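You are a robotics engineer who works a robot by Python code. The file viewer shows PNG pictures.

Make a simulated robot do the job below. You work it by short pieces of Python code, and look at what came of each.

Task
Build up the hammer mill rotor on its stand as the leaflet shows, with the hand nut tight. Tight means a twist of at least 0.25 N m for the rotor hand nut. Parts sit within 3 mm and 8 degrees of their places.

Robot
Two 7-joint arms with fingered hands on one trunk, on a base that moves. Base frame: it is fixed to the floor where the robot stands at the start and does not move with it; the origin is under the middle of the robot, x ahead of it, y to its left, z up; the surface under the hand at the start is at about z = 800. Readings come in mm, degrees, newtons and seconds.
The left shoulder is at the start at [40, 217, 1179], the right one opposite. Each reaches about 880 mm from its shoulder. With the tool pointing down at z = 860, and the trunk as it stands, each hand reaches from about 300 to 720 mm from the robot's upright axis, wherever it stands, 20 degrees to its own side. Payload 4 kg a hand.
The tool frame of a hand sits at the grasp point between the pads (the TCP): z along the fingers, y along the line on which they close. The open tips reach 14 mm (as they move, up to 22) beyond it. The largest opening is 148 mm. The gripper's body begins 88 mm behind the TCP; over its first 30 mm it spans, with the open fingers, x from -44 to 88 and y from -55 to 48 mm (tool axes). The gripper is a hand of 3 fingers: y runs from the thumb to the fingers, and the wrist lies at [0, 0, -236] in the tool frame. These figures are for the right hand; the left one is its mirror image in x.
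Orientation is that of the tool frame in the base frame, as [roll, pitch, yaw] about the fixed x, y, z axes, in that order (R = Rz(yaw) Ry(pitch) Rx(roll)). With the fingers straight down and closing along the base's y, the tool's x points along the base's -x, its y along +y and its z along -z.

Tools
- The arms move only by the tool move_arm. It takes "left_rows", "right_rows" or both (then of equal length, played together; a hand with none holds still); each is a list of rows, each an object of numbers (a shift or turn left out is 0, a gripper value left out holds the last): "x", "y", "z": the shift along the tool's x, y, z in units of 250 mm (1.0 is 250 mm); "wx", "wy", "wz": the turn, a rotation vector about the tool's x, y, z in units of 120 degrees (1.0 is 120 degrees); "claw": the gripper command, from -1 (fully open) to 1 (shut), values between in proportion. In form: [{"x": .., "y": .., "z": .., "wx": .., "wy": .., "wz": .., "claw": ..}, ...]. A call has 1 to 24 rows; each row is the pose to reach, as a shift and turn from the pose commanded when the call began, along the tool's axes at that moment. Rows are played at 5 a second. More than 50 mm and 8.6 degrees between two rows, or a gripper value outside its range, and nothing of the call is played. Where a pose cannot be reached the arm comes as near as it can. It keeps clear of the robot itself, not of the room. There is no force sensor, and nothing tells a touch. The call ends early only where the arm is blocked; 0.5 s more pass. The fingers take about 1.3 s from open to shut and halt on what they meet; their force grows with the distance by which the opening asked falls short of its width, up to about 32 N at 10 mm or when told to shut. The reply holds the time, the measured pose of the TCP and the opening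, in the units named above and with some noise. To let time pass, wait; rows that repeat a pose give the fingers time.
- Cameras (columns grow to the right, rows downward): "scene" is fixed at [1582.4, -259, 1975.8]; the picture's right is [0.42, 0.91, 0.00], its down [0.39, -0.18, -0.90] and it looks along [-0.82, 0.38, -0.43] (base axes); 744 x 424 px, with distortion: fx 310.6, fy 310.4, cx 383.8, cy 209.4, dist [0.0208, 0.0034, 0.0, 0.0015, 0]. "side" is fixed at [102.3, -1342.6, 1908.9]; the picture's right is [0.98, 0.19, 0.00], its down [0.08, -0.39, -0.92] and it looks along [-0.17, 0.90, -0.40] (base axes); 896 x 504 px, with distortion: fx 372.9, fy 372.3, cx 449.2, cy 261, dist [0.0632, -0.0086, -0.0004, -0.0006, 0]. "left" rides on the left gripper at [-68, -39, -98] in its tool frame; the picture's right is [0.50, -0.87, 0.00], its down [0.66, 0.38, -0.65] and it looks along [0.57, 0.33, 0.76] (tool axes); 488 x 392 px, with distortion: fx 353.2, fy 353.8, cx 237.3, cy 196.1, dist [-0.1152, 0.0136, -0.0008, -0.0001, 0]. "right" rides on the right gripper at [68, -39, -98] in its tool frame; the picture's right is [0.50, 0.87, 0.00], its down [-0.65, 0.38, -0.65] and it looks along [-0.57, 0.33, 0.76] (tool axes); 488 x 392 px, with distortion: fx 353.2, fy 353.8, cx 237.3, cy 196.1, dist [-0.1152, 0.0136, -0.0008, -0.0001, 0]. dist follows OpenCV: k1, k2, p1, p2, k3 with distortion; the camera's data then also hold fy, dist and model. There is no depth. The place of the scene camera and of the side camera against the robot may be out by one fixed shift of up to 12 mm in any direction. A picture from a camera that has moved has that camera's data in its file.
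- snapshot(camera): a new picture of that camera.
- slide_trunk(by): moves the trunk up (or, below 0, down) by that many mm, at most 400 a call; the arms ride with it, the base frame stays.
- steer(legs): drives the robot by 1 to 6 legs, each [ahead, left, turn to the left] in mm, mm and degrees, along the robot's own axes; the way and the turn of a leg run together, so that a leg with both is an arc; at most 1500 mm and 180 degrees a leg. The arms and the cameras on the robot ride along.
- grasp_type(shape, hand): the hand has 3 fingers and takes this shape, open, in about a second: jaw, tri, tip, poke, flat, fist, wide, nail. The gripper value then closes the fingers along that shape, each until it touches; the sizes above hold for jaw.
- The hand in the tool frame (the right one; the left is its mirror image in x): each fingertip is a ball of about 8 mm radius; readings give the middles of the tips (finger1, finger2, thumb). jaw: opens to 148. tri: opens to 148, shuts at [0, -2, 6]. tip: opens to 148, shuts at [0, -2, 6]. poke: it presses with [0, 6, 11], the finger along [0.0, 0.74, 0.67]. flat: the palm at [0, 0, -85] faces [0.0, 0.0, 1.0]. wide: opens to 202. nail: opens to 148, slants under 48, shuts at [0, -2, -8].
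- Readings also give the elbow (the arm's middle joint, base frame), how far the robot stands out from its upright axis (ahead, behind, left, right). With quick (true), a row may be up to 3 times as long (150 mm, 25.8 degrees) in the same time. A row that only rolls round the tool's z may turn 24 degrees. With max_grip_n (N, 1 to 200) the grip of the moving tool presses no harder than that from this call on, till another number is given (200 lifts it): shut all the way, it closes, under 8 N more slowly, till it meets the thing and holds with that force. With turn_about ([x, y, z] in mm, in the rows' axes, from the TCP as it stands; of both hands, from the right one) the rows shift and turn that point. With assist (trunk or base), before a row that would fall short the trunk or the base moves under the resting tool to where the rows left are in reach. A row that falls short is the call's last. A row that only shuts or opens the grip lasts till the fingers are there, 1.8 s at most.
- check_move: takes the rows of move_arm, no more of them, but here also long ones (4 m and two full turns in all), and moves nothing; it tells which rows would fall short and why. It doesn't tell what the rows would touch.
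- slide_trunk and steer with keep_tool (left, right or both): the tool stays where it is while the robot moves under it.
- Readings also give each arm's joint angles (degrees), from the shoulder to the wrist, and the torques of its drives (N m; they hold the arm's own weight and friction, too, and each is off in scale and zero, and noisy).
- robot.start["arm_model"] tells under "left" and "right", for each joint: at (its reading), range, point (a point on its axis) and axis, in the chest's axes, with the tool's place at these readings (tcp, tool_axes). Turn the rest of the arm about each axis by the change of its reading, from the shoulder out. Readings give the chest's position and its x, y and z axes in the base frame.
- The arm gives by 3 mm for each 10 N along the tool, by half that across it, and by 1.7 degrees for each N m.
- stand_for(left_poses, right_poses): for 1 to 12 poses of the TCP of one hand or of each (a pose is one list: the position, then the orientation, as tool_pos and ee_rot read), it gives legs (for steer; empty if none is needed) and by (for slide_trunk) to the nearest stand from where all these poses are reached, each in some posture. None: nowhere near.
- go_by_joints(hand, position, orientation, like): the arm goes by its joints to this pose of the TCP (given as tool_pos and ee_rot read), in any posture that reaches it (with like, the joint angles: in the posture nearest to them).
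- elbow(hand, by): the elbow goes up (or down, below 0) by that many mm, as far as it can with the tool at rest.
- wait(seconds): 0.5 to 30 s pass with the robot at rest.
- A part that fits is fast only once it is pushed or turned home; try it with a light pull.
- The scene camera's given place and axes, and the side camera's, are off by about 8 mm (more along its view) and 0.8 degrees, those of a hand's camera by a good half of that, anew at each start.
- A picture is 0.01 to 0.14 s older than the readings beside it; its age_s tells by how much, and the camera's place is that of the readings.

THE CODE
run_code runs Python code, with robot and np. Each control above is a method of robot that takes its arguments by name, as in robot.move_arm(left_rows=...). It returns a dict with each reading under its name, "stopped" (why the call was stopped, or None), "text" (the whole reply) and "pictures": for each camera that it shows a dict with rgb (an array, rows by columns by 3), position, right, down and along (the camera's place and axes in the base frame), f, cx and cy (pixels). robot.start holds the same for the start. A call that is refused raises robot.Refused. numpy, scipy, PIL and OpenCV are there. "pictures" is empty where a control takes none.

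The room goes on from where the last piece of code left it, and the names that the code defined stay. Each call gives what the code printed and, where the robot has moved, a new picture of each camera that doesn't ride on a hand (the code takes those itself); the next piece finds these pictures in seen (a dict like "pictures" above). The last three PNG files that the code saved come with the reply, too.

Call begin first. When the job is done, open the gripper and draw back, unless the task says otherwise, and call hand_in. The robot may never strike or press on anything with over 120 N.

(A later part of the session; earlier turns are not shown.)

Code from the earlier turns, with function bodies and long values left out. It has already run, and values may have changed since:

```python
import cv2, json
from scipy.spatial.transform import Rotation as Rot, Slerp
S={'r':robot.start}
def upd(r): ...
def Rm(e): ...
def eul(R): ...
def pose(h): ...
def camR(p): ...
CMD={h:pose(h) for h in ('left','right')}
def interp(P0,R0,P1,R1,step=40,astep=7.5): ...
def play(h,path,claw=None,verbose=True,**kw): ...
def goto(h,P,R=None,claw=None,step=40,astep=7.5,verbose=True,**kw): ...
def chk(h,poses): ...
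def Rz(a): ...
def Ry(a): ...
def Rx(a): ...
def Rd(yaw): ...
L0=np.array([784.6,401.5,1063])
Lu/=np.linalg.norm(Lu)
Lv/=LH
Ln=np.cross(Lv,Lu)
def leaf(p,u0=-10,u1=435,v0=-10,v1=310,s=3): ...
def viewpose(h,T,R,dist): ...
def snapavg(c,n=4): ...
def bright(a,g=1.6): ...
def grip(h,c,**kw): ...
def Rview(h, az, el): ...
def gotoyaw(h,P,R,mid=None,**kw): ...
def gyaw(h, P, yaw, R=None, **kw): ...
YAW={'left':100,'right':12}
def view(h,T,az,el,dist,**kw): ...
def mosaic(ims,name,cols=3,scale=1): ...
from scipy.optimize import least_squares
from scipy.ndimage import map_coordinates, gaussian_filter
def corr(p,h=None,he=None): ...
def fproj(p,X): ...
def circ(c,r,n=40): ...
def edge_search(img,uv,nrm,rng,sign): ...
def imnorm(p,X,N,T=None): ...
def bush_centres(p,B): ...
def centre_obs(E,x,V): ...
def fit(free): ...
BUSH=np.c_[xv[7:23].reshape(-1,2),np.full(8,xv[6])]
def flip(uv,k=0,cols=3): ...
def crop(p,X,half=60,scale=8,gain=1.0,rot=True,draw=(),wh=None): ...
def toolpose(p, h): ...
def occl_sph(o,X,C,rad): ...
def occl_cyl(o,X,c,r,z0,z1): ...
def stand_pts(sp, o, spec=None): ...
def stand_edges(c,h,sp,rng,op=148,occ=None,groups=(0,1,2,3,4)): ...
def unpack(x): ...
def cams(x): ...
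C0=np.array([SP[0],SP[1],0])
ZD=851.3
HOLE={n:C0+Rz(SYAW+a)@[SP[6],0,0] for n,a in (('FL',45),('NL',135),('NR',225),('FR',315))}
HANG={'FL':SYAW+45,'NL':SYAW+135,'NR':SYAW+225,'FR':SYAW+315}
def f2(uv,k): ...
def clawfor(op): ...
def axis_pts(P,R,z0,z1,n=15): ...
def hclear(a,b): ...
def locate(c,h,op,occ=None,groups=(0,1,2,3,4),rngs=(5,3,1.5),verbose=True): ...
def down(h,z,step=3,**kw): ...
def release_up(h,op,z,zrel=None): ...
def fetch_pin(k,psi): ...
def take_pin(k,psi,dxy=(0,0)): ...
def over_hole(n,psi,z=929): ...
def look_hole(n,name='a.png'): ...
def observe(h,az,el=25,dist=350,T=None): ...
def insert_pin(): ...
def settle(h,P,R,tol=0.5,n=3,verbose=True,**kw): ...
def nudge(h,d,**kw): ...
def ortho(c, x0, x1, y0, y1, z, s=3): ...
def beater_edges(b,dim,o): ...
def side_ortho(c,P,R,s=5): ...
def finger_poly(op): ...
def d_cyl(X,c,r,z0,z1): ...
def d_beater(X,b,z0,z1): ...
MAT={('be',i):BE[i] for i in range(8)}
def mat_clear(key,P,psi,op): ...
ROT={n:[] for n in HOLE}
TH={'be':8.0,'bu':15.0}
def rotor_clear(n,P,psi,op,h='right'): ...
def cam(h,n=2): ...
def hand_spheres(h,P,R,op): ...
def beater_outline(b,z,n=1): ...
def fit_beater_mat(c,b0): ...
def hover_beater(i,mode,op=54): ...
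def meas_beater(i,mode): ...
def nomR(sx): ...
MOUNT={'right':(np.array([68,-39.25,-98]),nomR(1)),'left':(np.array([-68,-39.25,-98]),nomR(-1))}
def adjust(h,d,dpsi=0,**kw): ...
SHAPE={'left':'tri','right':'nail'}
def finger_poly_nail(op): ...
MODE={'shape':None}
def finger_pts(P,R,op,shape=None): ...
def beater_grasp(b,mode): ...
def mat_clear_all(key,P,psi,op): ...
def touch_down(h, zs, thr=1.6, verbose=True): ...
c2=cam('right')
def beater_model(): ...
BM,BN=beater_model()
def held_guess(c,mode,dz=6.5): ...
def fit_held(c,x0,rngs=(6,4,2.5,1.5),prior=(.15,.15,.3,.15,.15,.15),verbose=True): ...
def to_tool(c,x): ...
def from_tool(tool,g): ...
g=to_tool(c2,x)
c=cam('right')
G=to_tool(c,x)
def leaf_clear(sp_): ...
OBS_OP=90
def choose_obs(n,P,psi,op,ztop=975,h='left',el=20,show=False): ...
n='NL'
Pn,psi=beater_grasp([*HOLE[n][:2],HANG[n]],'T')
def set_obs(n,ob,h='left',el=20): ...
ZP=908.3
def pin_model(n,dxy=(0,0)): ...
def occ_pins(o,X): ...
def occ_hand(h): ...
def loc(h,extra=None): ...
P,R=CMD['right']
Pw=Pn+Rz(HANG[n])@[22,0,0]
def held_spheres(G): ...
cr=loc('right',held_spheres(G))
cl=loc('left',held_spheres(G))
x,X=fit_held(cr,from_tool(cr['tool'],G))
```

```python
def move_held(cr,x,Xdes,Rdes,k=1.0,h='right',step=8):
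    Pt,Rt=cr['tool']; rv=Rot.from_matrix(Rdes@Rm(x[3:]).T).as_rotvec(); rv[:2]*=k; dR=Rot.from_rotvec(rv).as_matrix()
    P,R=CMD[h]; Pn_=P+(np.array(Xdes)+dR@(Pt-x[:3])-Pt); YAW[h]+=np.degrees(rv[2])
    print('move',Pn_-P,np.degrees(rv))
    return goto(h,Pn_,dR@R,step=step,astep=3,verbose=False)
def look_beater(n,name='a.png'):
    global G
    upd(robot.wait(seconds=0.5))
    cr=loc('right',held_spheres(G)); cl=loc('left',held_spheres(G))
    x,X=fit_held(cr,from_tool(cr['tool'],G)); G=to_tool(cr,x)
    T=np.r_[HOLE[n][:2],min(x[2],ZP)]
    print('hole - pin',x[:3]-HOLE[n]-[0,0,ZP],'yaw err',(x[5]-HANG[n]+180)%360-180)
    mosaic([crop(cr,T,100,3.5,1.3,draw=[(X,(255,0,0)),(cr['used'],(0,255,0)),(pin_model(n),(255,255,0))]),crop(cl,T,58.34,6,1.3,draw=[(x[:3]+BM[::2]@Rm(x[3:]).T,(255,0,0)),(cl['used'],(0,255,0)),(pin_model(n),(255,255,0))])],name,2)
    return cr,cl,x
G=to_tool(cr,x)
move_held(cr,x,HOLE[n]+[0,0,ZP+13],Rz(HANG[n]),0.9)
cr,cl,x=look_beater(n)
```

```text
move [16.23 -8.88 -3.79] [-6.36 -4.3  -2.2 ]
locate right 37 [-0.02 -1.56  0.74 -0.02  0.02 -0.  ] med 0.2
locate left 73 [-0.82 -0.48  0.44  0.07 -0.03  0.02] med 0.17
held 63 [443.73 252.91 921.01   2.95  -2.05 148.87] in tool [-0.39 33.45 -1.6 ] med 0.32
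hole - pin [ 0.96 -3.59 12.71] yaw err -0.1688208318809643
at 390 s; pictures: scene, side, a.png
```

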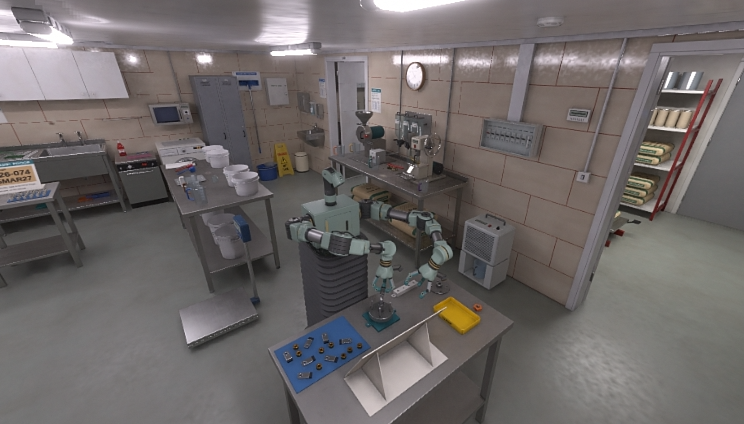

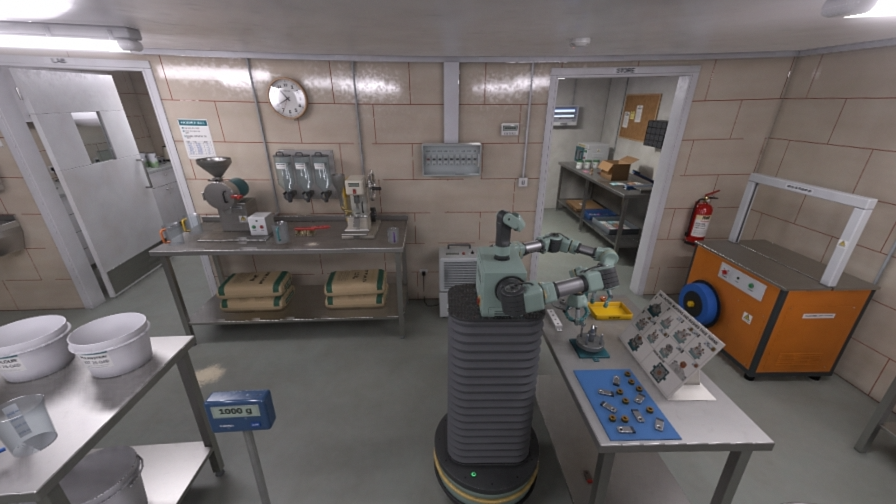

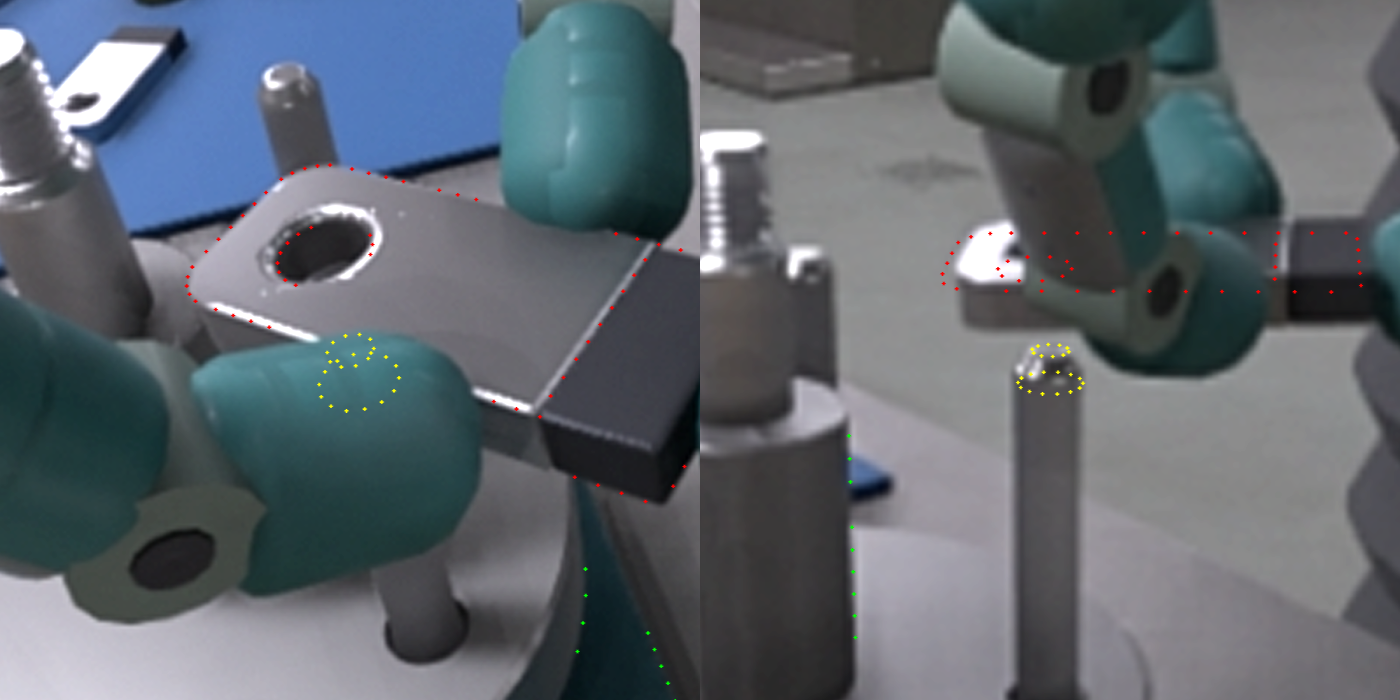

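```python
BT=7.8
def fit_held2(cs,x0,rngs=(6,4,2.5,1.5),prior=(.15,.15,.15,.15,.15,.15),verbose=True):
    x0=np.array(x0,float); x=x0.copy(); D=[]
    F=finger_pts(*cs[0]['tool'],cs[0]['op'],'nail')
    for c in cs:
        a=c['rgb'].astype(float); o=c['position']; own=c['h']=='right'
        lum=gaussian_filter(a.mean(2),0.8 if own else 0.5); chb=gaussian_filter(a[...,2]-a[...,0],0.8)
        teal=cv2.dilate(((a[...,1]-a[...,0]>14)&(a[...,2]-a[...,1]<14)).astype(np.uint8),np.ones((7,7) if own else (3,3)))
        Q=Rm(x[3:]); facing=np.sum((o-(x[:3]+BM@Q.T))*(BN@Q.T),1)>0
        hole=np.arange(len(BM))>=len(BM)-20; line=np.abs(BM[:,0]-34.7)<1e-6
        top=~((BM[:,0]>35)&facing&own)&(~hole|own); bot=facing&~hole&~line&((BM[:,0]>35)|(not own))
        M=np.vstack([BM[top],BM[bot]-[0,0,BT]]); N=np.vstack([BN[top],BN[bot]])
        D.append((c,lum,chb,teal,M,N,own))
    for rng in rngs:
        E=[]
        for c,lum,chb,teal,M,Nl,own in D:
            Q=Rm(x[3:]); X=x[:3]+M@Q.T; N=Nl@Q.T; T=np.cross(Q[:,2],N); uv,n=imnorm(c,X,N,T); rr=rng if own else max(1.25,rng*0.5)
            e1,g1=edge_search(lum,uv,n,rr,0); e2,g2=edge_search(chb,uv,n,rr,0)
            use2=g2>0.6*g1; e=np.where(use2[:,None],e2,e1); g=np.maximum(g1,g2)
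            ui=np.clip(uv.round().astype(int),0,[487,391]); ok=(g>(2.0 if own else 4))&(teal[ui[:,1],ui[:,0]]==0)
            if not own:
                o=c['position']; ok&=~occl_sph(o,X,F,11)&~occl_cyl(o,X,C0,10,850,940)&~occl_cyl(o,X,C0,18,850,899)
                for m in HOLE: ok&=~occl_cyl(o,X,HOLE[m],6,850,910)
            E.append((c,M[ok],e[ok],n[ok],1.0 if own else 2.0))
        s=least_squares(lambda x:np.concatenate([w*np.sum((fproj(c,x[:3]+M@Rm(x[3:]).T)-e)*n,1) for c,M,e,n,w in E]+[(x-x0)*prior]),x,loss='soft_l1',f_scale=0.6); x=s.x
    Pt,Rt=cs[0]['tool']
    if verbose: print('held2',[len(e[1]) for e in E],x,'in tool',Rt.T@(x[:3]-Pt),'med',np.median(np.abs(s.fun)).round(2))
    return x,[x[:3]+e[1]@Rm(x[3:]).T for e in E]
def show_beater(n,cr,cl,x,Xs,name='a.png'):
    T=np.r_[HOLE[n][:2],min(x[2],ZP)]
    print('hole - pin',x[:3]-HOLE[n]-[0,0,ZP],'yaw err',(x[5]-HANG[n]+180)%360-180)
    mosaic([crop(cr,T,100,3.5,1.3,draw=[(Xs[0],(255,0,0)),(cr['used'],(0,255,0)),(pin_model(n),(255,255,0))]),crop(cl,T,58.34,6,1.3,draw=[(Xs[1],(255,0,0)),(cl['used'],(0,255,0)),(pin_model(n),(255,255,0)),(x[None,:3],(0,255,255))])],name,2)
def look_beater(n,name='a.png'):
    global G
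    upd(robot.wait(seconds=0.5))
    cr=loc('right',held_spheres(G)); cl=loc('left',held_spheres(G))
    x,Xs=fit_held2([cr,cl],from_tool(cr['tool'],G)); G=to_tool(cr,x)
    show_beater(n,cr,cl,x,Xs,name)
    return cr,cl,x
v=cr['position']-x[:3]; v/=np.linalg.norm(v); x0=x.copy(); x0[:3]+=2.5*v
x,Xs=fit_held2([cr,cl],x0); G=to_tool(cr,x); show_beater(n,cr,cl,x,Xs)
```

```text
held2 [59, 47] [442.96 255.64 923.38   1.96  -3.91 147.16] in tool [ 1.31 31.63 -4.32] med 0.48
hole - pin [ 0.19 -0.86 15.08] yaw err -1.8824919813070267
at 390 s; pictures: a.png
```

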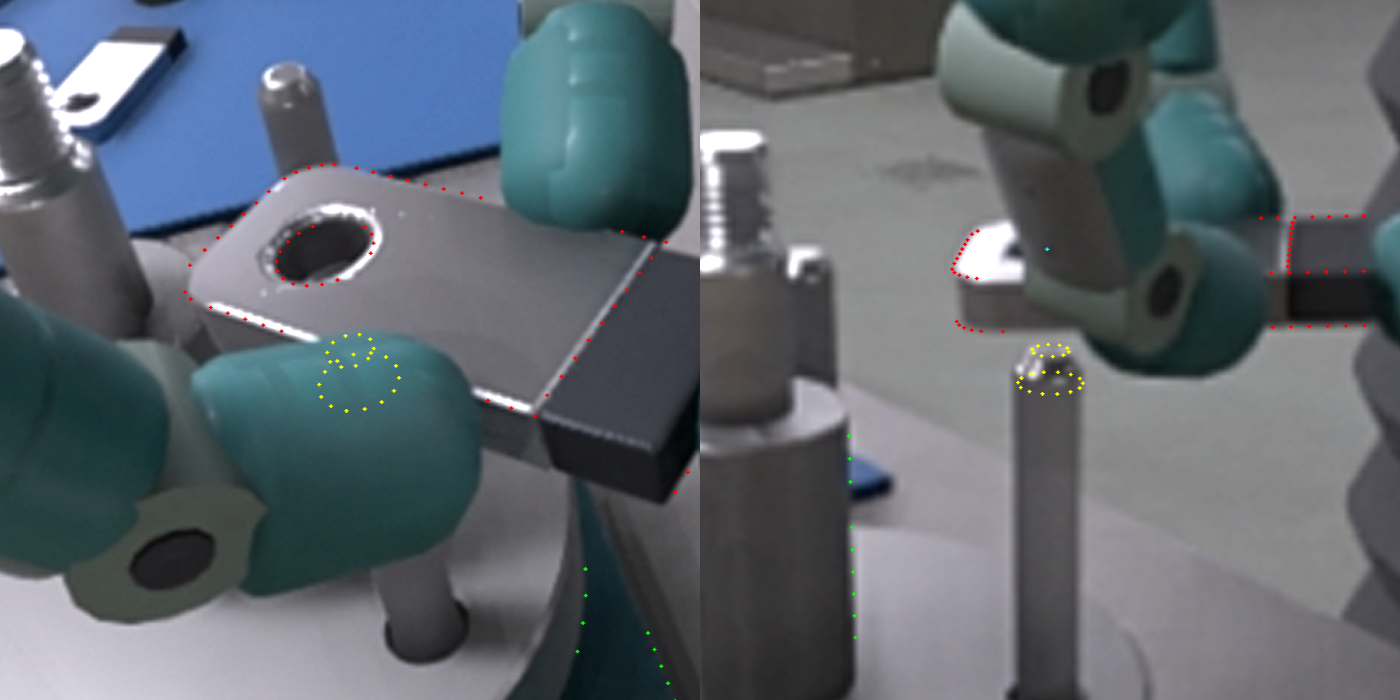

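```python
move_held(cr,x,HOLE[n]+[0,-0.2,ZP+12],Rz(HANG[n]),0.4)
z0=CMD['right'][0][2]
for dz in (5,9,13): down('right',z0-dz)
cr,cl,x=look_beater(n)
```

```text
move [-0.41 -0.21 -3.94] [-0.16 -1.74  1.81]
z 907.2742568192631 err [ 2.17 -2.11 -0.67] [-0.36 -0.02 -0.48] tq [15.04, 2.05, 5.31, -1.6] open 26.4
z 903.2742568192631 err [ 1.47 -1.21 -2.57] [-0.36 -0.02 -0.48] tq [15.38, 1.72, 5.27, -0.25] open 26.4
z 899.2742568192631 err [ 1.77 -1.91 -0.77] [-0.36 -0.02 -0.48] tq [15.82, 1.23, 5.03, -1.01] open 26.8
locate right 40 [-0.04 -0.14  1.93 -0.01  0.04  0.1 ] med 0.14
locate left 69 [-0.67 -0.65  0.14  0.04 -0.07  0.01] med 0.18
held2 [61, 47] [442.   256.08 906.52   1.16  -1.81 146.94] in tool [ 1.08 31.66 -4.61] med 0.48
hole - pin [-0.77 -0.42 -1.78] yaw err -2.0956337835879424
at 394 s; pictures: scene, side, a.png
```

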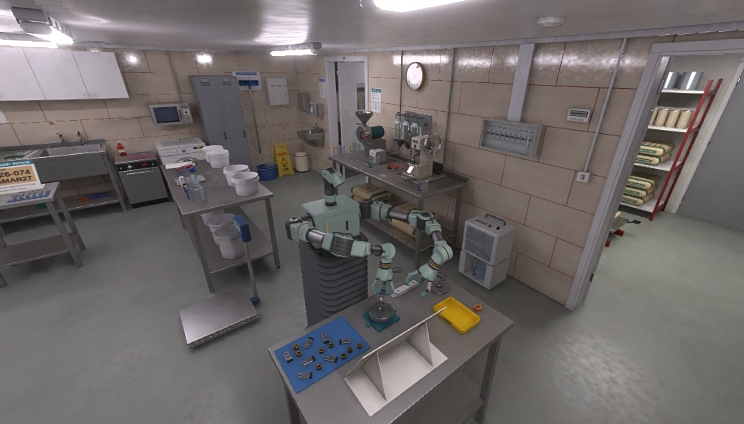

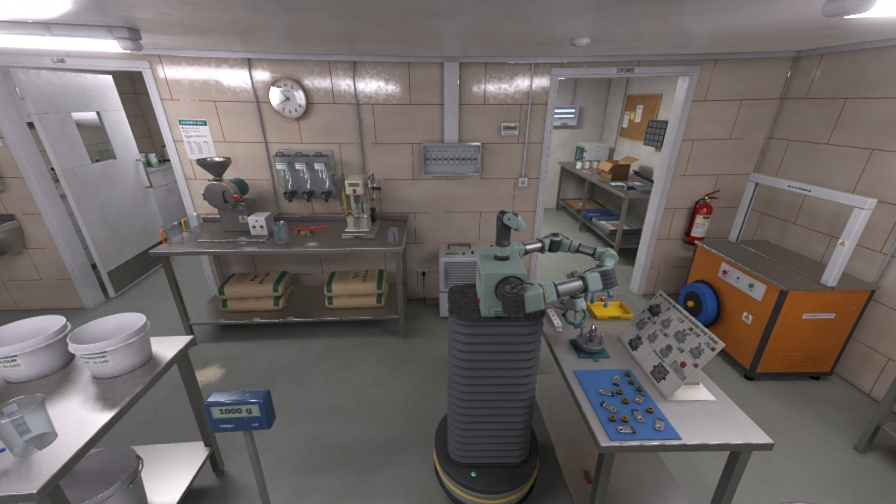

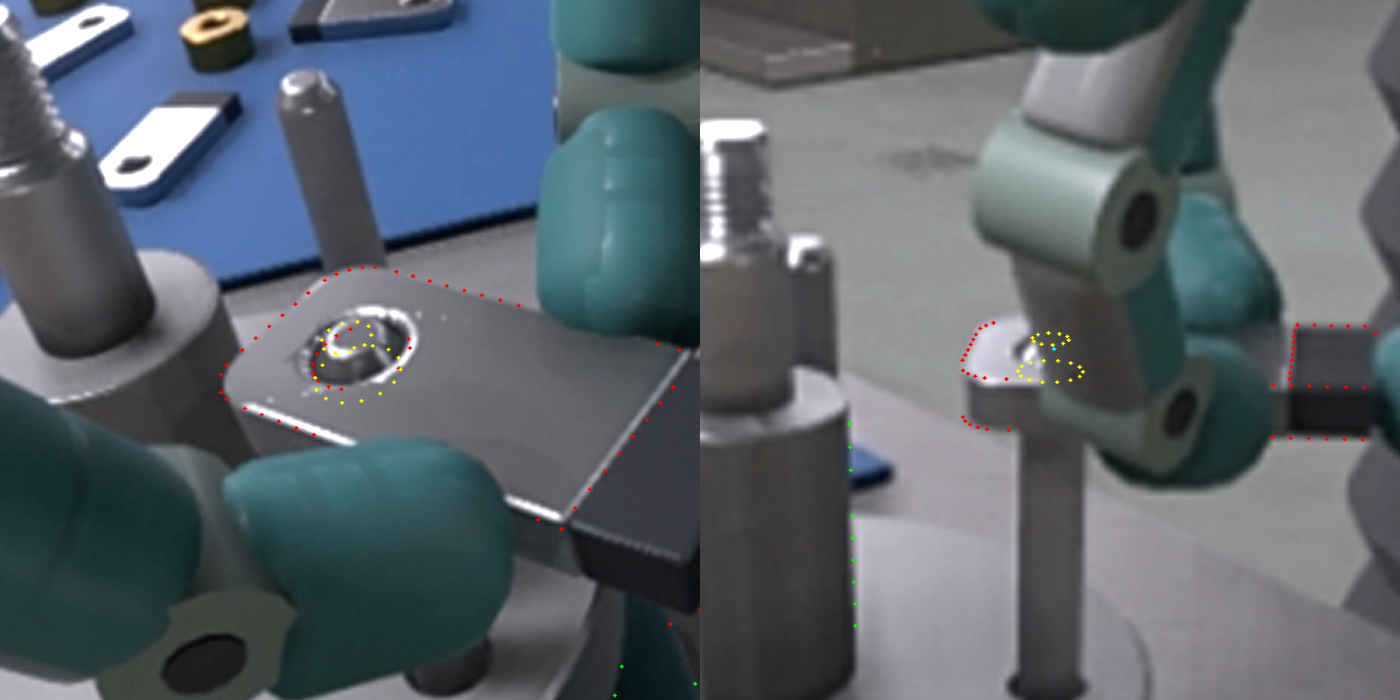

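```python
z0=CMD['right'][0][2]
for dz in (12,26,40): down('right',z0-dz,step=4)
cr,cl,x=look_beater(n)
```

```text
z 887.2742568192631 err [ 1.07 -0.41 -2.57] [-0.36 -0.02 -0.48] tq [15.15, 0.68, 5.78, -1.2] open 26.8
z 873.2742568192631 err [ 1.17 -1.31 -1.67] [-0.36 -0.02 -0.48] tq [15.4, 0.92, 5.4, -1.88] open 26.8
z 859.2742568192631 err [ 1.37 -2.01 -1.27] [-0.36 -0.02 -0.48] tq [15.52, 0.17, 5.7, -0.97] open 26.8
locate right 40 [-0.35 -0.07  1.5  -0.   -0.01  0.06] med 0.15
locate left 73 [-0.89 -0.28  0.55  0.13 -0.02 -0.01] med 0.2
held2 [55, 39] [442.67 255.22 866.33   0.97  -1.4  147.92] in tool [ 0.81 31.92 -4.33] med 0.6
hole - pin [ -0.09  -1.28 -41.97] yaw err -1.1180963219725015
at 398 s; pictures: scene, side, a.png
```

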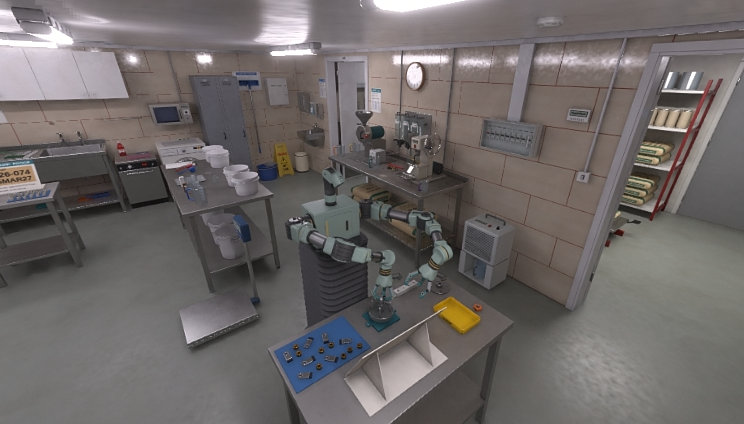

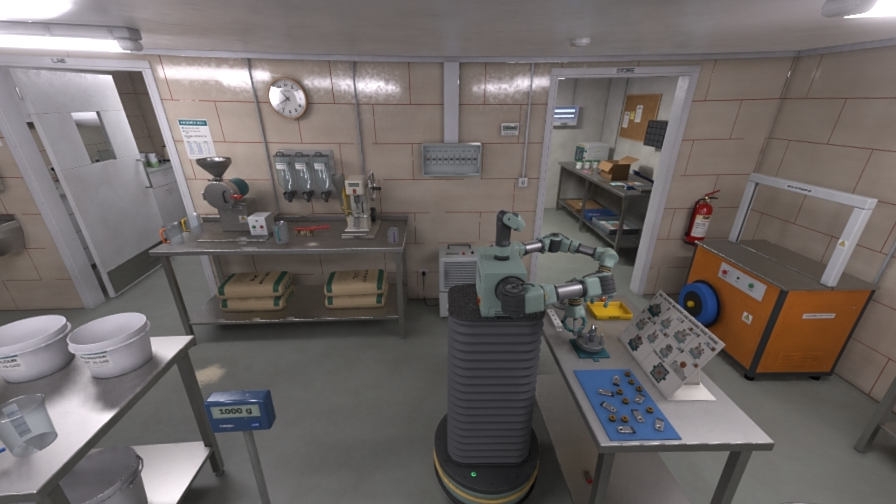

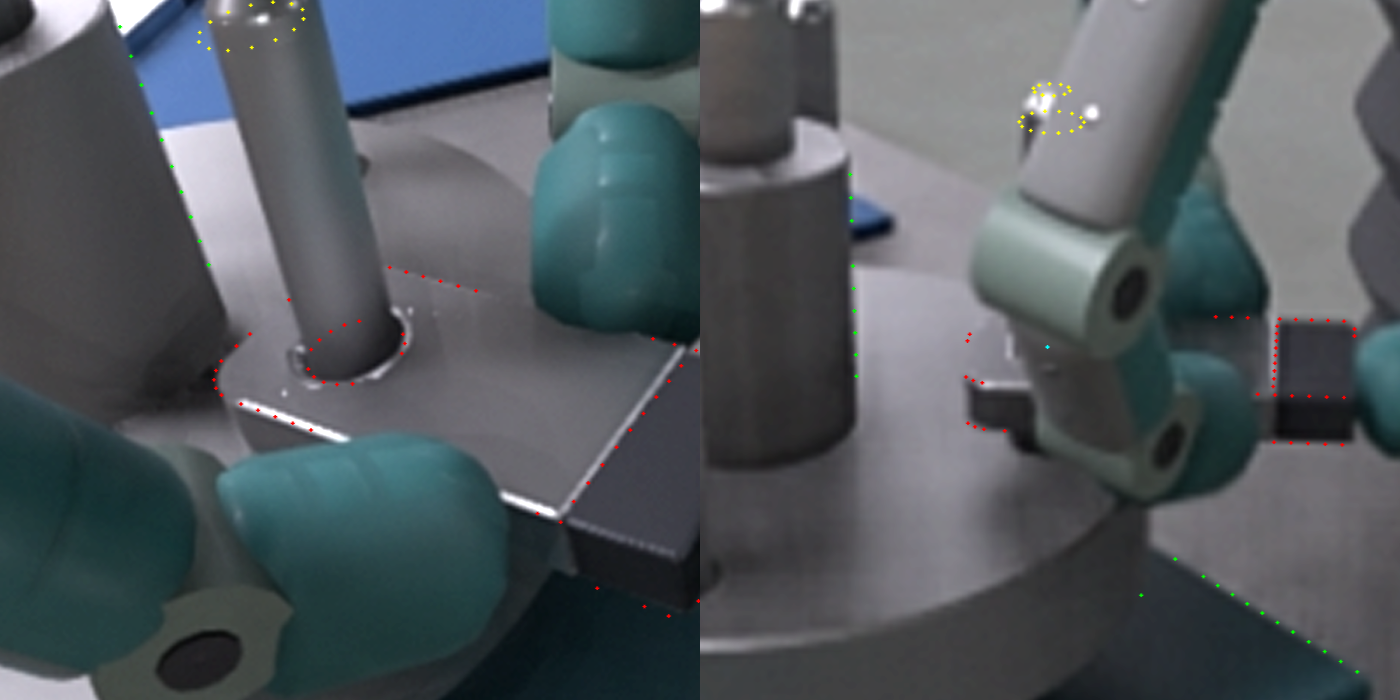

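```python
z0=CMD['right'][0][2]
for dz in (3,5,6.5): down('right',z0-dz)
r=grip('right',clawfor(46)); print(r['right_opening'])
down('right',z0+12,step=4)
upd(robot.wait(seconds=0.5))
ROT['NL'].append('be')
def check_beater(n,name='a.png'):
    cr=loc('right'); cl=loc('left'); zt=ZD+sum(TH[k] for k in ROT[n])
    x,Xs=fit_held2([cr,cl],np.r_[HOLE[n][:2],zt,0,0,HANG[n]],prior=(.6,.6,.6,.15,.15,.1))
    print('top z',x[2],'nominal',zt); show_beater(n,cr,cl,x,Xs,name); return x
x=check_beater(n)
```

```text
z 856.2742568192631 err [ 1.97 -1.81 -1.07] [-0.36 -0.02 -0.48] tq [15.73, 0.11, 5.61, -0.86] open 26.5
z 854.2742568192631 err [ 1.57 -4.01  0.83] [-0.36 -0.02 -0.48] tq [15.36, 1.44, 4.87, -0.41] open 27.1
z 852.7742568192631 err [ 1.67 -2.01 -1.57] [-0.36 -0.02 -0.38] tq [14.97, -0.05, 5.46, -0.81] open 26.8
47.4
z 871.2742568192631 err [ 2.27 -1.61 -1.67] [-0.4   0.12 -0.39] tq [16.22, 1.66, 5.58, -1.4] open 46.6
locate right 50 [-0.03 -0.1   1.75  0.12 -0.07  0.01] med 0.19
locate left 71 [-0.81 -0.32  0.56  0.1  -0.04  0.03] med 0.16
held2 [57, 62] [442.33 255.76 860.04  -2.31   2.92 149.13] in tool [ 2.14 28.26 13.32] med 0.36
top z 860.0419165691703 nominal 859.3
hole - pin [ -0.44  -0.74 -48.26] yaw err 0.09069385156584531
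at 403 s; pictures: scene, side, a.png
```

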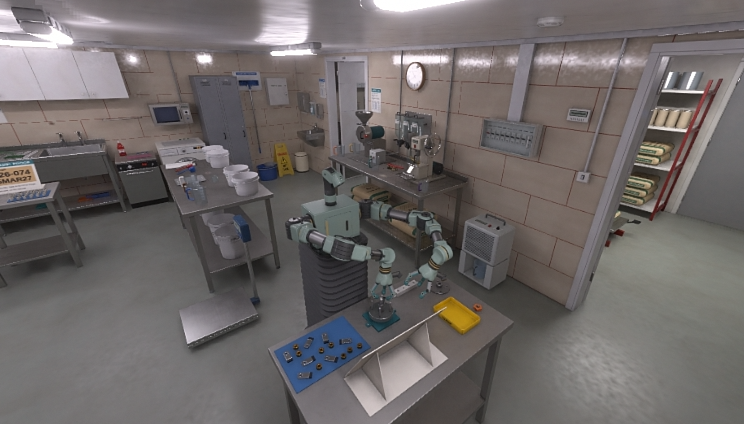

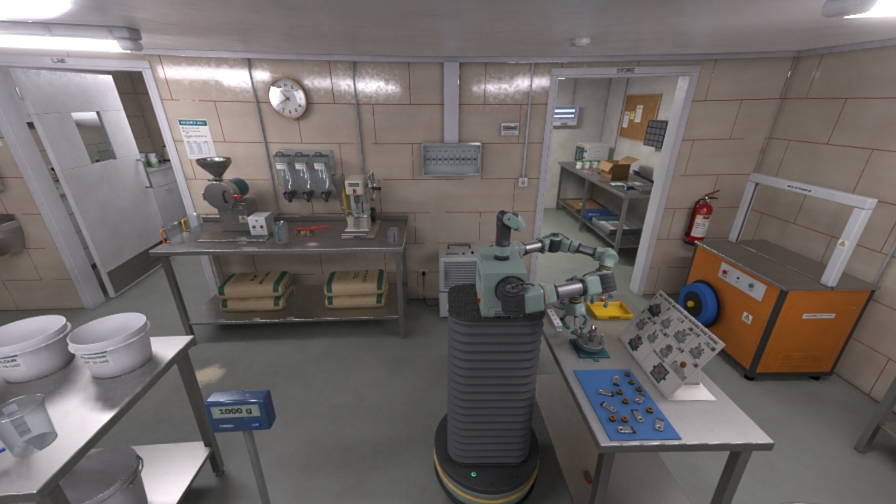

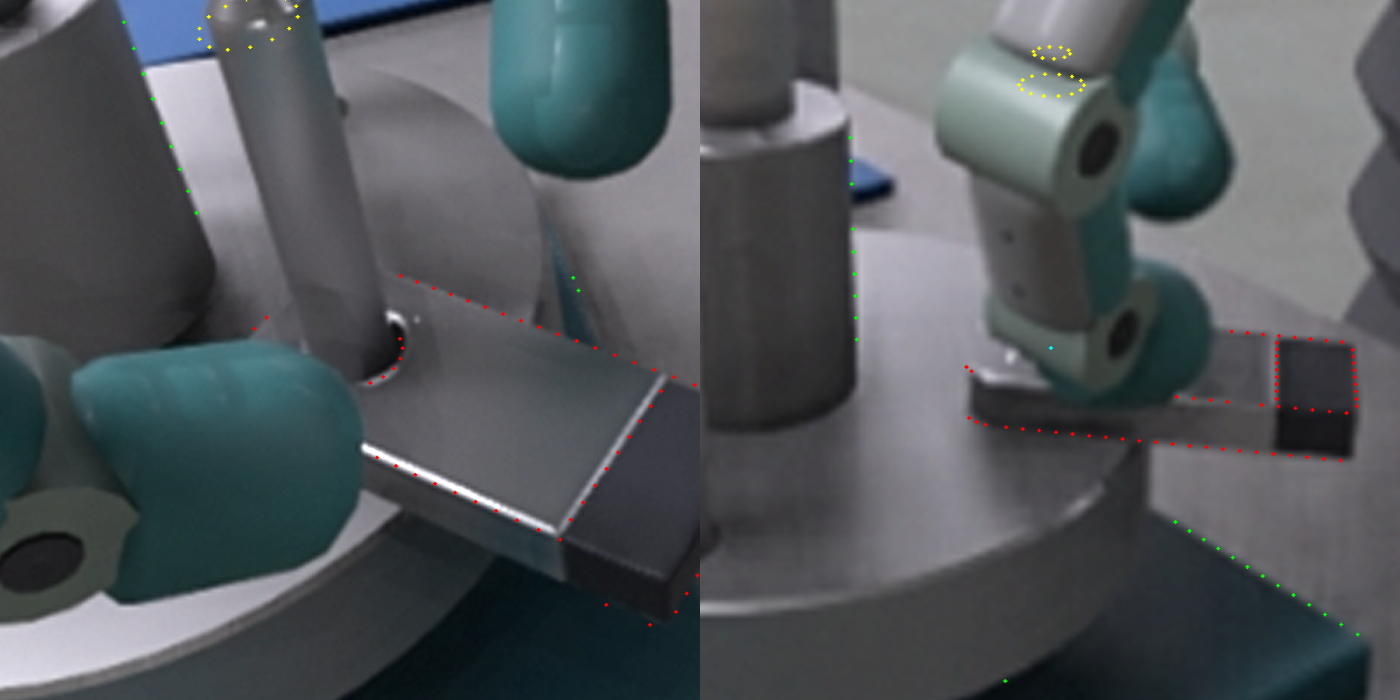

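```python
P,R=CMD['right']; goto('right',[P[0],P[1],975],step=15,verbose=False)
del MAT['be',7]
MODE['shape']='tri'
def bush_opts(i,op=35,z=822):
    return [(psi,round(float(mat_clear(('bu',i),np.r_[BUSH[i][:2],z],psi,op)[0]+0.5),1)) for psi in range(0,120,5)]
for i in range(8):
    o=sorted(bush_opts(i),key=lambda t:-t[1]); print(i,o[:4])
for n in ('FL','NR'):
    for psi in range(0,120,5):
        q=rotor_clear(n,HOLE[n]+[0,0,ZD+16.5],psi,32)
        if q[0][0]>2: print(n,psi,[(float(a),b) for a,b in q])
```

```text
0 [(80, 6.0), (85, 4.3), (75, 4.2), (90, 2.8)]
1 [(65, 2.3), (60, 1.9), (55, 0.7), (70, -0.0)]
2 [(65, 8.6), (70, 8.5), (60, 7.9), (55, 7.3)]
3 [(40, 6.2), (35, 5.2), (30, 4.5), (45, 4.3)]
4 [(100, 6.5), (95, 4.7), (105, 4.3), (90, 2.7)]
5 [(45, 6.3), (40, 4.2), (50, 4.1), (35, 2.1)]
6 [(100, 7.0), (105, 6.5), (95, 4.7), (110, 4.1)]
7 [(45, 9.5), (85, 8.9), (50, 8.6), (80, 7.4)]
FL 30 [(3.7, 'pinNL'), (5.3, 'pinFR'), (13.5, 'beNL')]
NR 90 [(3.7, 'pinFR'), (5.3, 'pinNL'), (14.0, 'beNL')]
at 405 s; pictures: scene, side
```

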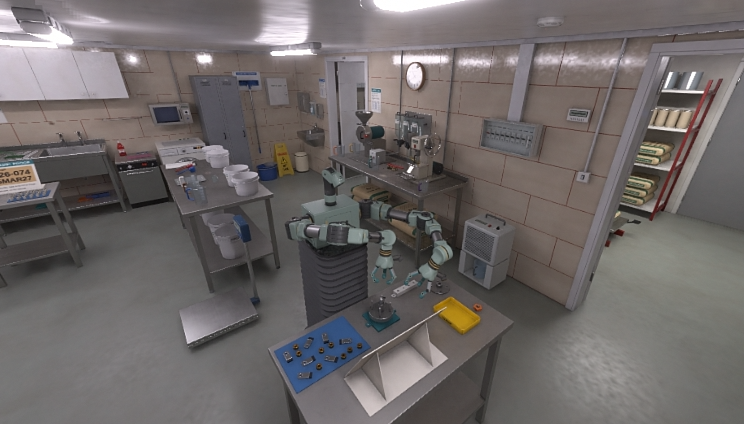

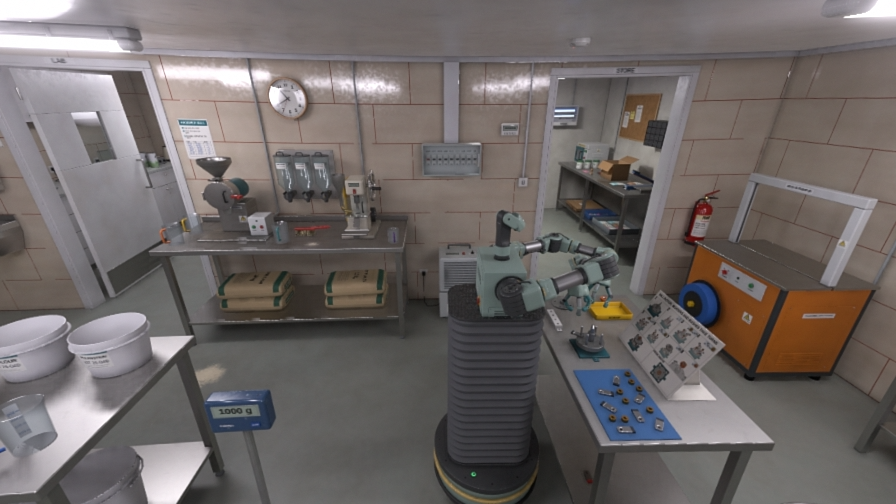

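```python
ZBT=819.8
def fit_bush_mat(c,b0):
    x=np.array(b0[:2],float); a=c['rgb'].astype(float); img=gaussian_filter(a[...,0]-0.5*a[...,2],0.7); o=c['position']
    F=finger_pts(*c['tool'],c['op'],'tri')
    for rng in (9,4,2.5):
        X,N=circ([*x,ZBT],12.8,48); uv,n=imnorm(c,X,N); e,g=edge_search(img,uv,n,rng,-1); ok=(g>5)&~occl_sph(o,X,F,13)
        s=least_squares(lambda x:np.r_[np.sum((fproj(c,circ([*x,ZBT],12.8,48)[0])-e)*n,1)[ok],(x-b0[:2])*0.1],x,loss='soft_l1',f_scale=0.5); x=s.x
    med=np.median(np.abs(s.fun)); print('bush fit',ok.sum(),x-b0[:2],'med',med.round(2)); return x,ok.sum(),med
def pick_bush(i,psi,op=35):
    if SHAPE['right']!='tri': upd(robot.grasp_type(shape='tri',hand='right')); SHAPE['right']='tri'
    MODE['shape']='tri'
    P=np.r_[BUSH[i][:2],975]
    gyaw('right',P,psi,claw=clawfor(op),verbose=False); P[2]=885; goto('right',P,step=30,verbose=False); P[2]=856; goto('right',P,step=10); upd(robot.wait(seconds=0.5))
    c=cam('right'); b,k,med=fit_bush_mat(c,BUSH[i]); d=np.r_[b-c['tool'][0][:2],0]; print('shift',d)
    ims=[crop(c,[237,230],140,2.5,1.3,draw=[(circ([*b,ZBT],12.8,24)[0],(255,0,0))])]
    if k<18 or med>0.7 or np.linalg.norm(d)>6:
        mosaic(ims,'a.png',1); raise RuntimeError('bush not as expected')
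    adjust('right',d)
    for z in (835,826,822): e=down('right',z,step=6)
    r=grip('right',1,max_grip_n=12); print(r['right_opening'],r['right_fingertips'])
    down('right',836,step=4); upd(robot.wait(seconds=0.5)); print(S['r']['right_fingertips'])
    c=cam('right'); Pt,Rt=c['tool']
    ims.append(crop(c,[237,200],140,2.5,1.3,draw=[(circ(Pt+[0,0,ZBT-822],12.8,24)[0],(255,0,0))])); mosaic(ims,'a.png',2)
    return c
P,R=CMD['right']; gyaw('right',[450,130,985],200,verbose=False)
c=pick_bush(0,80)
```

```text
right at [ 543.8 -195.8  857.3] [ 179.9   -0.3 -100.3] err [-1.18 -0.91  1.3 ] [-0.28  0.15 -0.3 ] open 34.4 q [  92.   66. -115.  102. -117.   80.   37.]
bush fit 38 [0.72 0.85] med 1.0
shift [0.97 3.86 0.  ]
Traceback (most recent call last):
  File "code58", line 27, in <module>
    c=pick_bush(0,80)
  File "code58", line 18, in pick_bush
    mosaic(ims,'a.png',1); raise RuntimeError('bush not as expected')
                           ^^^^^^^^^^^^^^^^^^^^^^^^^^^^^^^^^^^^^^^^^^
RuntimeError: bush not as expected
at 415 s; pictures: scene, side, a.png
```

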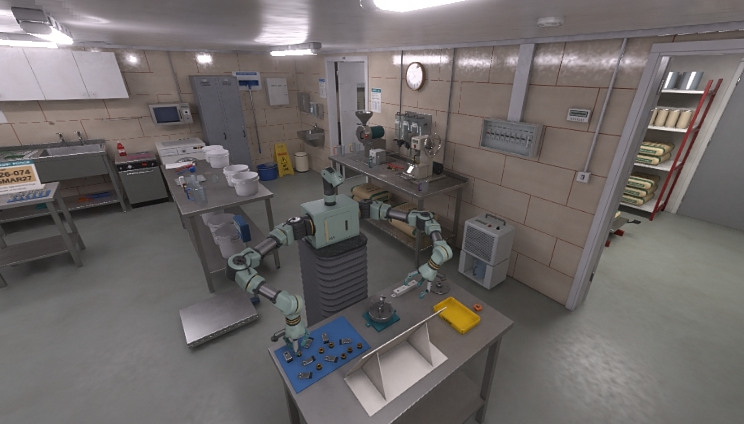

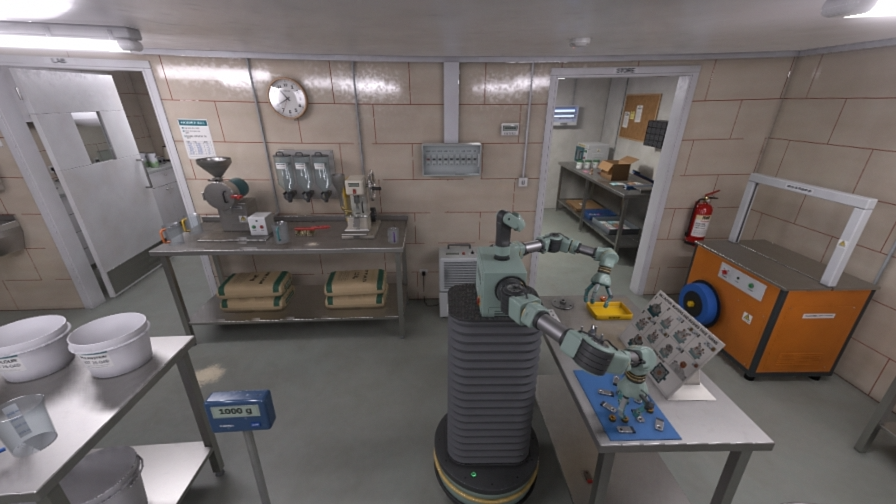

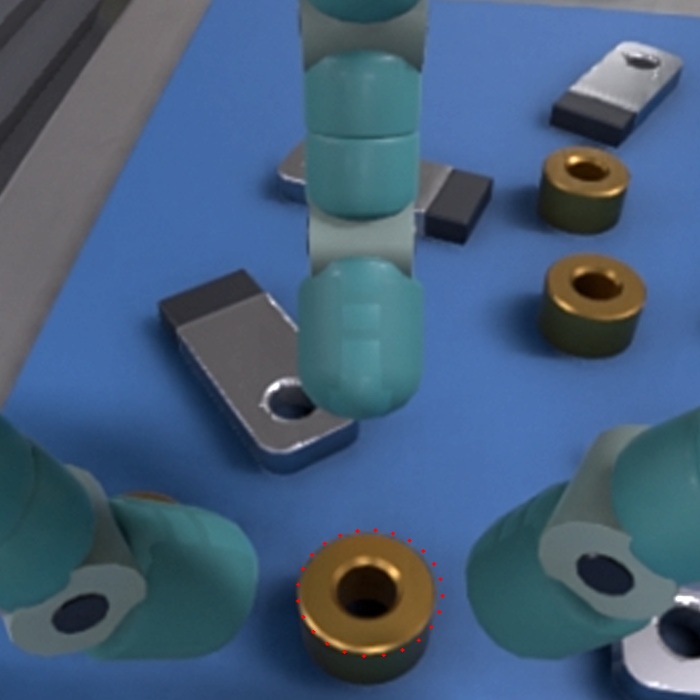

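```python
RB=12.05
def fit_bush_mat(c,b0):
    x=np.array(b0[:2],float); a=c['rgb'].astype(float); img=gaussian_filter(a[...,0]-0.5*a[...,2],0.7); o=c['position']
    F=finger_pts(*c['tool'],c['op'],'tri')
    for rng in (9,4,2.5):
        X,N=circ([*x,ZBT],RB,48); uv,n=imnorm(c,X,N); e,g=edge_search(img,uv,n,rng,-1); ok=(g>5)&~occl_sph(o,X,F,12)
        s=least_squares(lambda x:np.r_[np.sum((fproj(c,circ([*x,ZBT],RB,48)[0])-e)*n,1)[ok],(x-b0[:2])*0.1],x,loss='soft_l1',f_scale=0.5); x=s.x
    med=np.median(np.abs(s.fun)); print('bush fit',ok.sum(),x-b0[:2],'med',med.round(2)); return x,ok.sum(),med
def hover_bush(i,psi,op=34):
    if SHAPE['right']!='tri': upd(robot.grasp_type(shape='tri',hand='right')); SHAPE['right']='tri'
    MODE['shape']='tri'
    P=np.r_[BUSH[i][:2],975]
    gyaw('right',P,psi,claw=clawfor(op),verbose=False); P[2]=885; goto('right',P,step=30,verbose=False); P[2]=856; goto('right',P,step=10); upd(robot.wait(seconds=0.5))
def grab_bush(i,name='b.png'):
    c=cam('right'); b,k,med=fit_bush_mat(c,BUSH[i]); d=np.r_[b-c['tool'][0][:2],0]; print('shift',d)
    ims=[crop(c,[237,230],140,2.5,1.3,draw=[(circ([*b,ZBT],RB,24)[0],(255,0,0))])]
    if k<18 or med>0.9 or np.linalg.norm(d)>7:
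        mosaic(ims,name,1); raise RuntimeError('bush not as expected')
    adjust('right',d)
    for z in (835,826,821.5): e=down('right',z,step=6)
    r=grip('right',1,max_grip_n=10); print(r['right_opening'],r['right_fingertips'])
    down('right',836,step=4); upd(robot.wait(seconds=0.5)); print(S['r']['right_fingertips'])
    c=cam('right'); Pt,Rt=c['tool']
    ims.append(crop(c,[237,200],140,2.5,1.3,draw=[(circ(Pt+[0,0,ZBT-821.5],RB,24)[0],(255,0,0))])); mosaic(ims,name,2)
    del MAT['bu',i]
    return c
c=grab_bush(0)
```

```text
bush fit 44 [0.22 0.43] med 0.19
shift [0.47 3.43 0.  ]
z 835 err [-0.45 -1.24  2.1 ] [-0.18  0.13 -0.3 ] tq [11.07, -0.12, 6.08, 0.0] open 34.4
z 826 err [ 0.15 -1.94  1.5 ] [-0.16  0.23 -0.5 ] tq [11.75, -0.4, 6.16, 0.03] open 34.4
z 821.5 err [ 0.55 -1.24  1.2 ] [-0.08  0.12 -0.5 ] tq [12.2, 0.88, 5.26, 0.02] open 34.4
21.2 [[14.6, 8.3, 4.1], [-14.3, 8.6, 5.5], [0.5, -16.5, 4.6]]
z 836 err [ 0.65 -0.74 -0.1 ] [-0.08  0.12 -0.5 ] tq [12.33, 0.96, 6.15, 0.01] open 21.2
[[14.6, 8.3, 4.1], [-14.3, 8.6, 5.5], [0.5, -16.5, 4.6]]
at 421 s; pictures: scene, side, b.png
```

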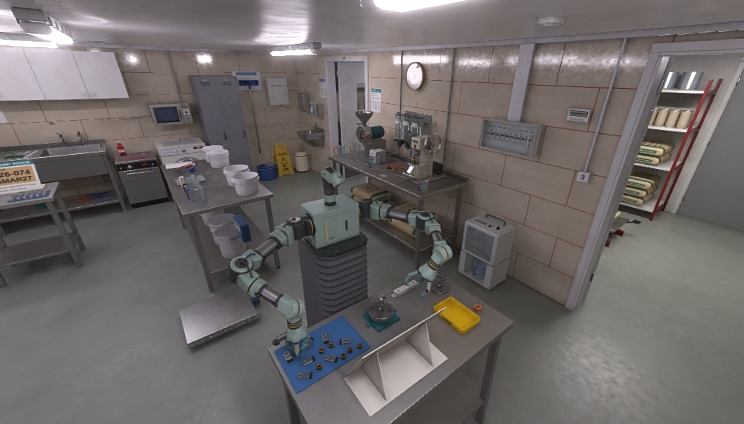

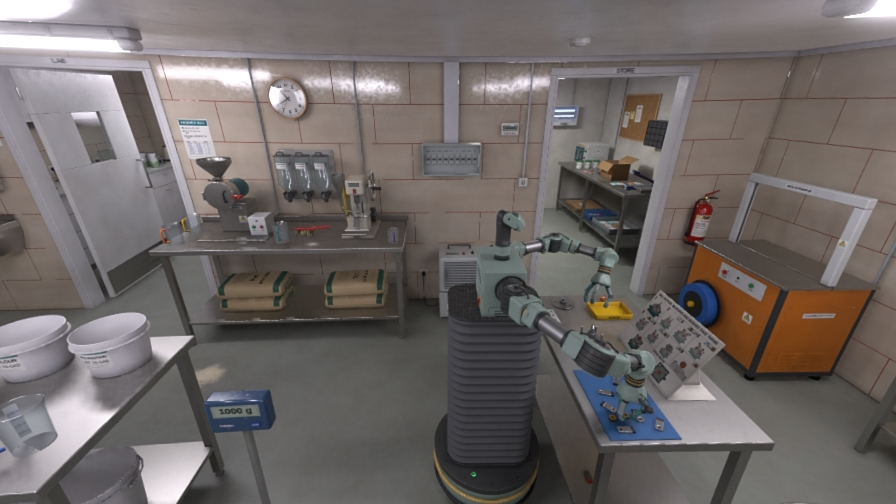

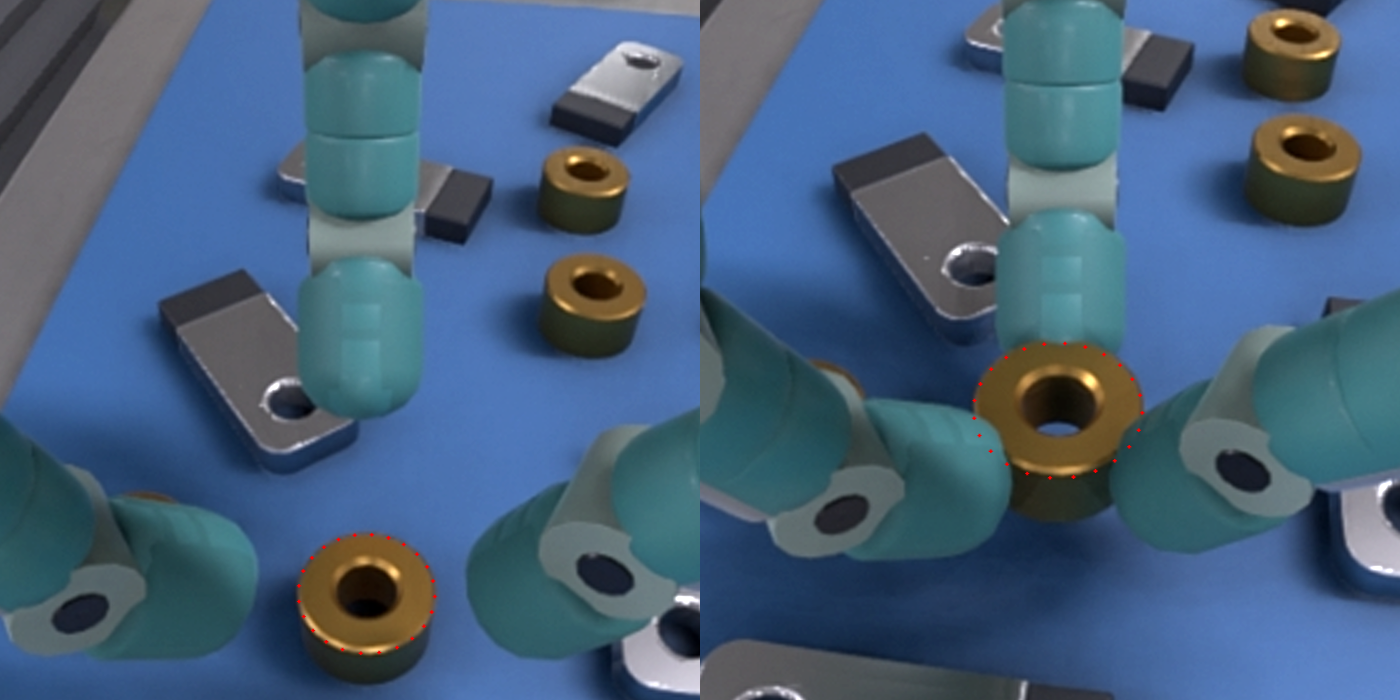

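```python
def choose_obs(n,P,psi,op,ztop=975,h='left',el=20,show=False,azs=range(235,301,5),zt=(903,908,913),zh=918.,want=None):
    oh='right' if h=='left' else 'left'; sh=MODE['shape']
    hs=np.vstack([hand_spheres(oh,np.array([P[0],P[1],z]),Rd(psi),op) for z in (860,920,ztop)])
    F=finger_pts(np.array([P[0],P[1],zh]),Rd(psi),op); tgt=np.array([HOLE[n]+[0,0,z] for z in zt]); best=[]
    MODE['shape']='tri'
    for az in azs:
        for dist in range(280,460,15):
            R=Rview(h,az,el); Po=viewpose(h,HOLE[n]+[0,0,905],R,dist); s_=hand_spheres(h,Po,R,OBS_OP)
            cl_=hclear(s_,hs); lc=leaf_clear(s_); o=Po+R@MOUNT[h][0]
            rc=(d_cyl(s_[:,:3],C0,100,800,940)-s_[:,3]).min()
            if cl_>35 and lc>35 and rc>20 and np.hypot(Po[0]-20,Po[1]-329)>335:
                oc=occl_sph(o,tgt,F,13).sum()+occl_cyl(o,tgt,C0,14,850,940).sum()+sum(occl_cyl(o,tgt,HOLE[m],9,850,910).sum() for m in HOLE if m!=n)
                comp=abs(np.sin(np.radians(az-(30+psi))))
                best.append((round(dist+40*oc-60*comp),az,dist,int(oc),round(cl_),round(lc))); break
    MODE['shape']=sh
    best.sort()
    if show: print(best[:4])
    return best[0]
BH=14.6
def fit_bush2(cs,x0,rngs=(5,3,2),verbose=True,prior=(.3,.3,.5)):
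    x0=np.array(x0,float); x=x0.copy(); F=finger_pts(*cs[0]['tool'],cs[0]['op'],'tri')
    for rng in rngs:
        E=[]
        for c in cs:
            own=c['h']=='right'; a=c['rgb'].astype(float); o=c['position']; img=gaussian_filter(a[...,0]-0.7*a[...,2],0.7 if own else 0.5)
            M,N=circ([0,0,0],RB,48); uv,n=imnorm(c,x+M,N); e,g=edge_search(img,uv,n,rng if own else max(1.5,rng/2),-1)
            ok=(g>5)&~occl_sph(o,x+M,F[[i for i in range(len(F))]],10.0)
            E.append((c,M[ok],e[ok],n[ok],1 if own else 2))
        s=least_squares(lambda x:np.concatenate([w*np.sum((fproj(c,x+M)-e)*n,1) for c,M,e,n,w in E]+[(x-x0)*prior]),x,loss='soft_l1',f_scale=0.6); x=s.x
    Pt,Rt=cs[0]['tool']
    if verbose: print('bush2',[len(e[1]) for e in E],x,'in tool',Rt.T@(x-Pt),'med',np.median(np.abs(s.fun)).round(2))
    return x,[x+e[1] for e in E]
def look_bush(n,name='a.png',x0=None):
    upd(robot.wait(seconds=0.5)); Pm=pose('right')[0]; ex=np.array([Pm-[0,0,9]])
    cr=loc('right',ex); cl=loc('left',ex)
    x,Xs=fit_bush2([cr,cl],cr['tool'][0]-[0,0,1.7] if x0 is None else x0)
    print('bush - pin',x-HOLE[n]-[0,0,ZP]); T=np.r_[HOLE[n][:2],min(x[2]-5,ZP+5)]
    mosaic([crop(cr,T,100,3.5,1.3,draw=[(Xs[0],(255,0,0)),(cr['used'],(0,255,0)),(pin_model(n),(255,255,0))]),crop(cl,T,43.75,8,1.3,draw=[(Xs[1],(255,0,0)),(circ(x-[0,0,BH],RB,24)[0],(0,255,255)),(cl['used'],(0,255,0)),(pin_model(n),(255,255,0))])],name,2)
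    return cr,cl,x
def carry_bush(n,psi):
    ob=choose_obs(n,HOLE[n],psi,24,show=True,zt=(905,912,926),zh=930.); set_obs(n,ob)
    P,R=CMD['right']; goto('right',[P[0],P[1],980],step=30,verbose=False)
    gyaw('right',HOLE[n]+[0,0,980],psi,verbose=False); goto('right',HOLE[n]+[0,0,933],step=15)
n='FL'; carry_bush(n,149); cr,cl,x=look_bush(n)
```

```text
[(220, 275, 280, 0, 40, 162), (221, 280, 280, 0, 41, 175), (222, 285, 280, 0, 41, 188), (224, 290, 280, 0, 40, 201)]
left at [493.9 420.9 952.9] [164.1 -25.2 -51.1] err [-0.29  2.   -0.53] [-0.32  0.07  0.3 ] open 89.7 q [ 83.  49. -89.  89. -93.  84.  33.]
right at [508.6 272.1 931.9] [179.6  -0.3 -31.2] err [ 1.88 -0.39 -1.1 ] [-0.5  -0.05 -0.2 ] open 21.1 q [  95.    2. -106.   79. -109.   90.    3.]
locate right 50 [-0.01 -0.16  0.9   0.28 -0.27  0.1 ] med 0.13
locate left 88 [-0.66  0.52  0.08 -0.02  0.02 -0.01] med 0.15
bush2 [30, 21] [508.89 271.44 931.41] in tool [ 0.36 -0.95 -0.1 ] med 0.34
bush - pin [ 2.17 -1.05 23.11]
at 431 s; pictures: scene, side, a.png
```

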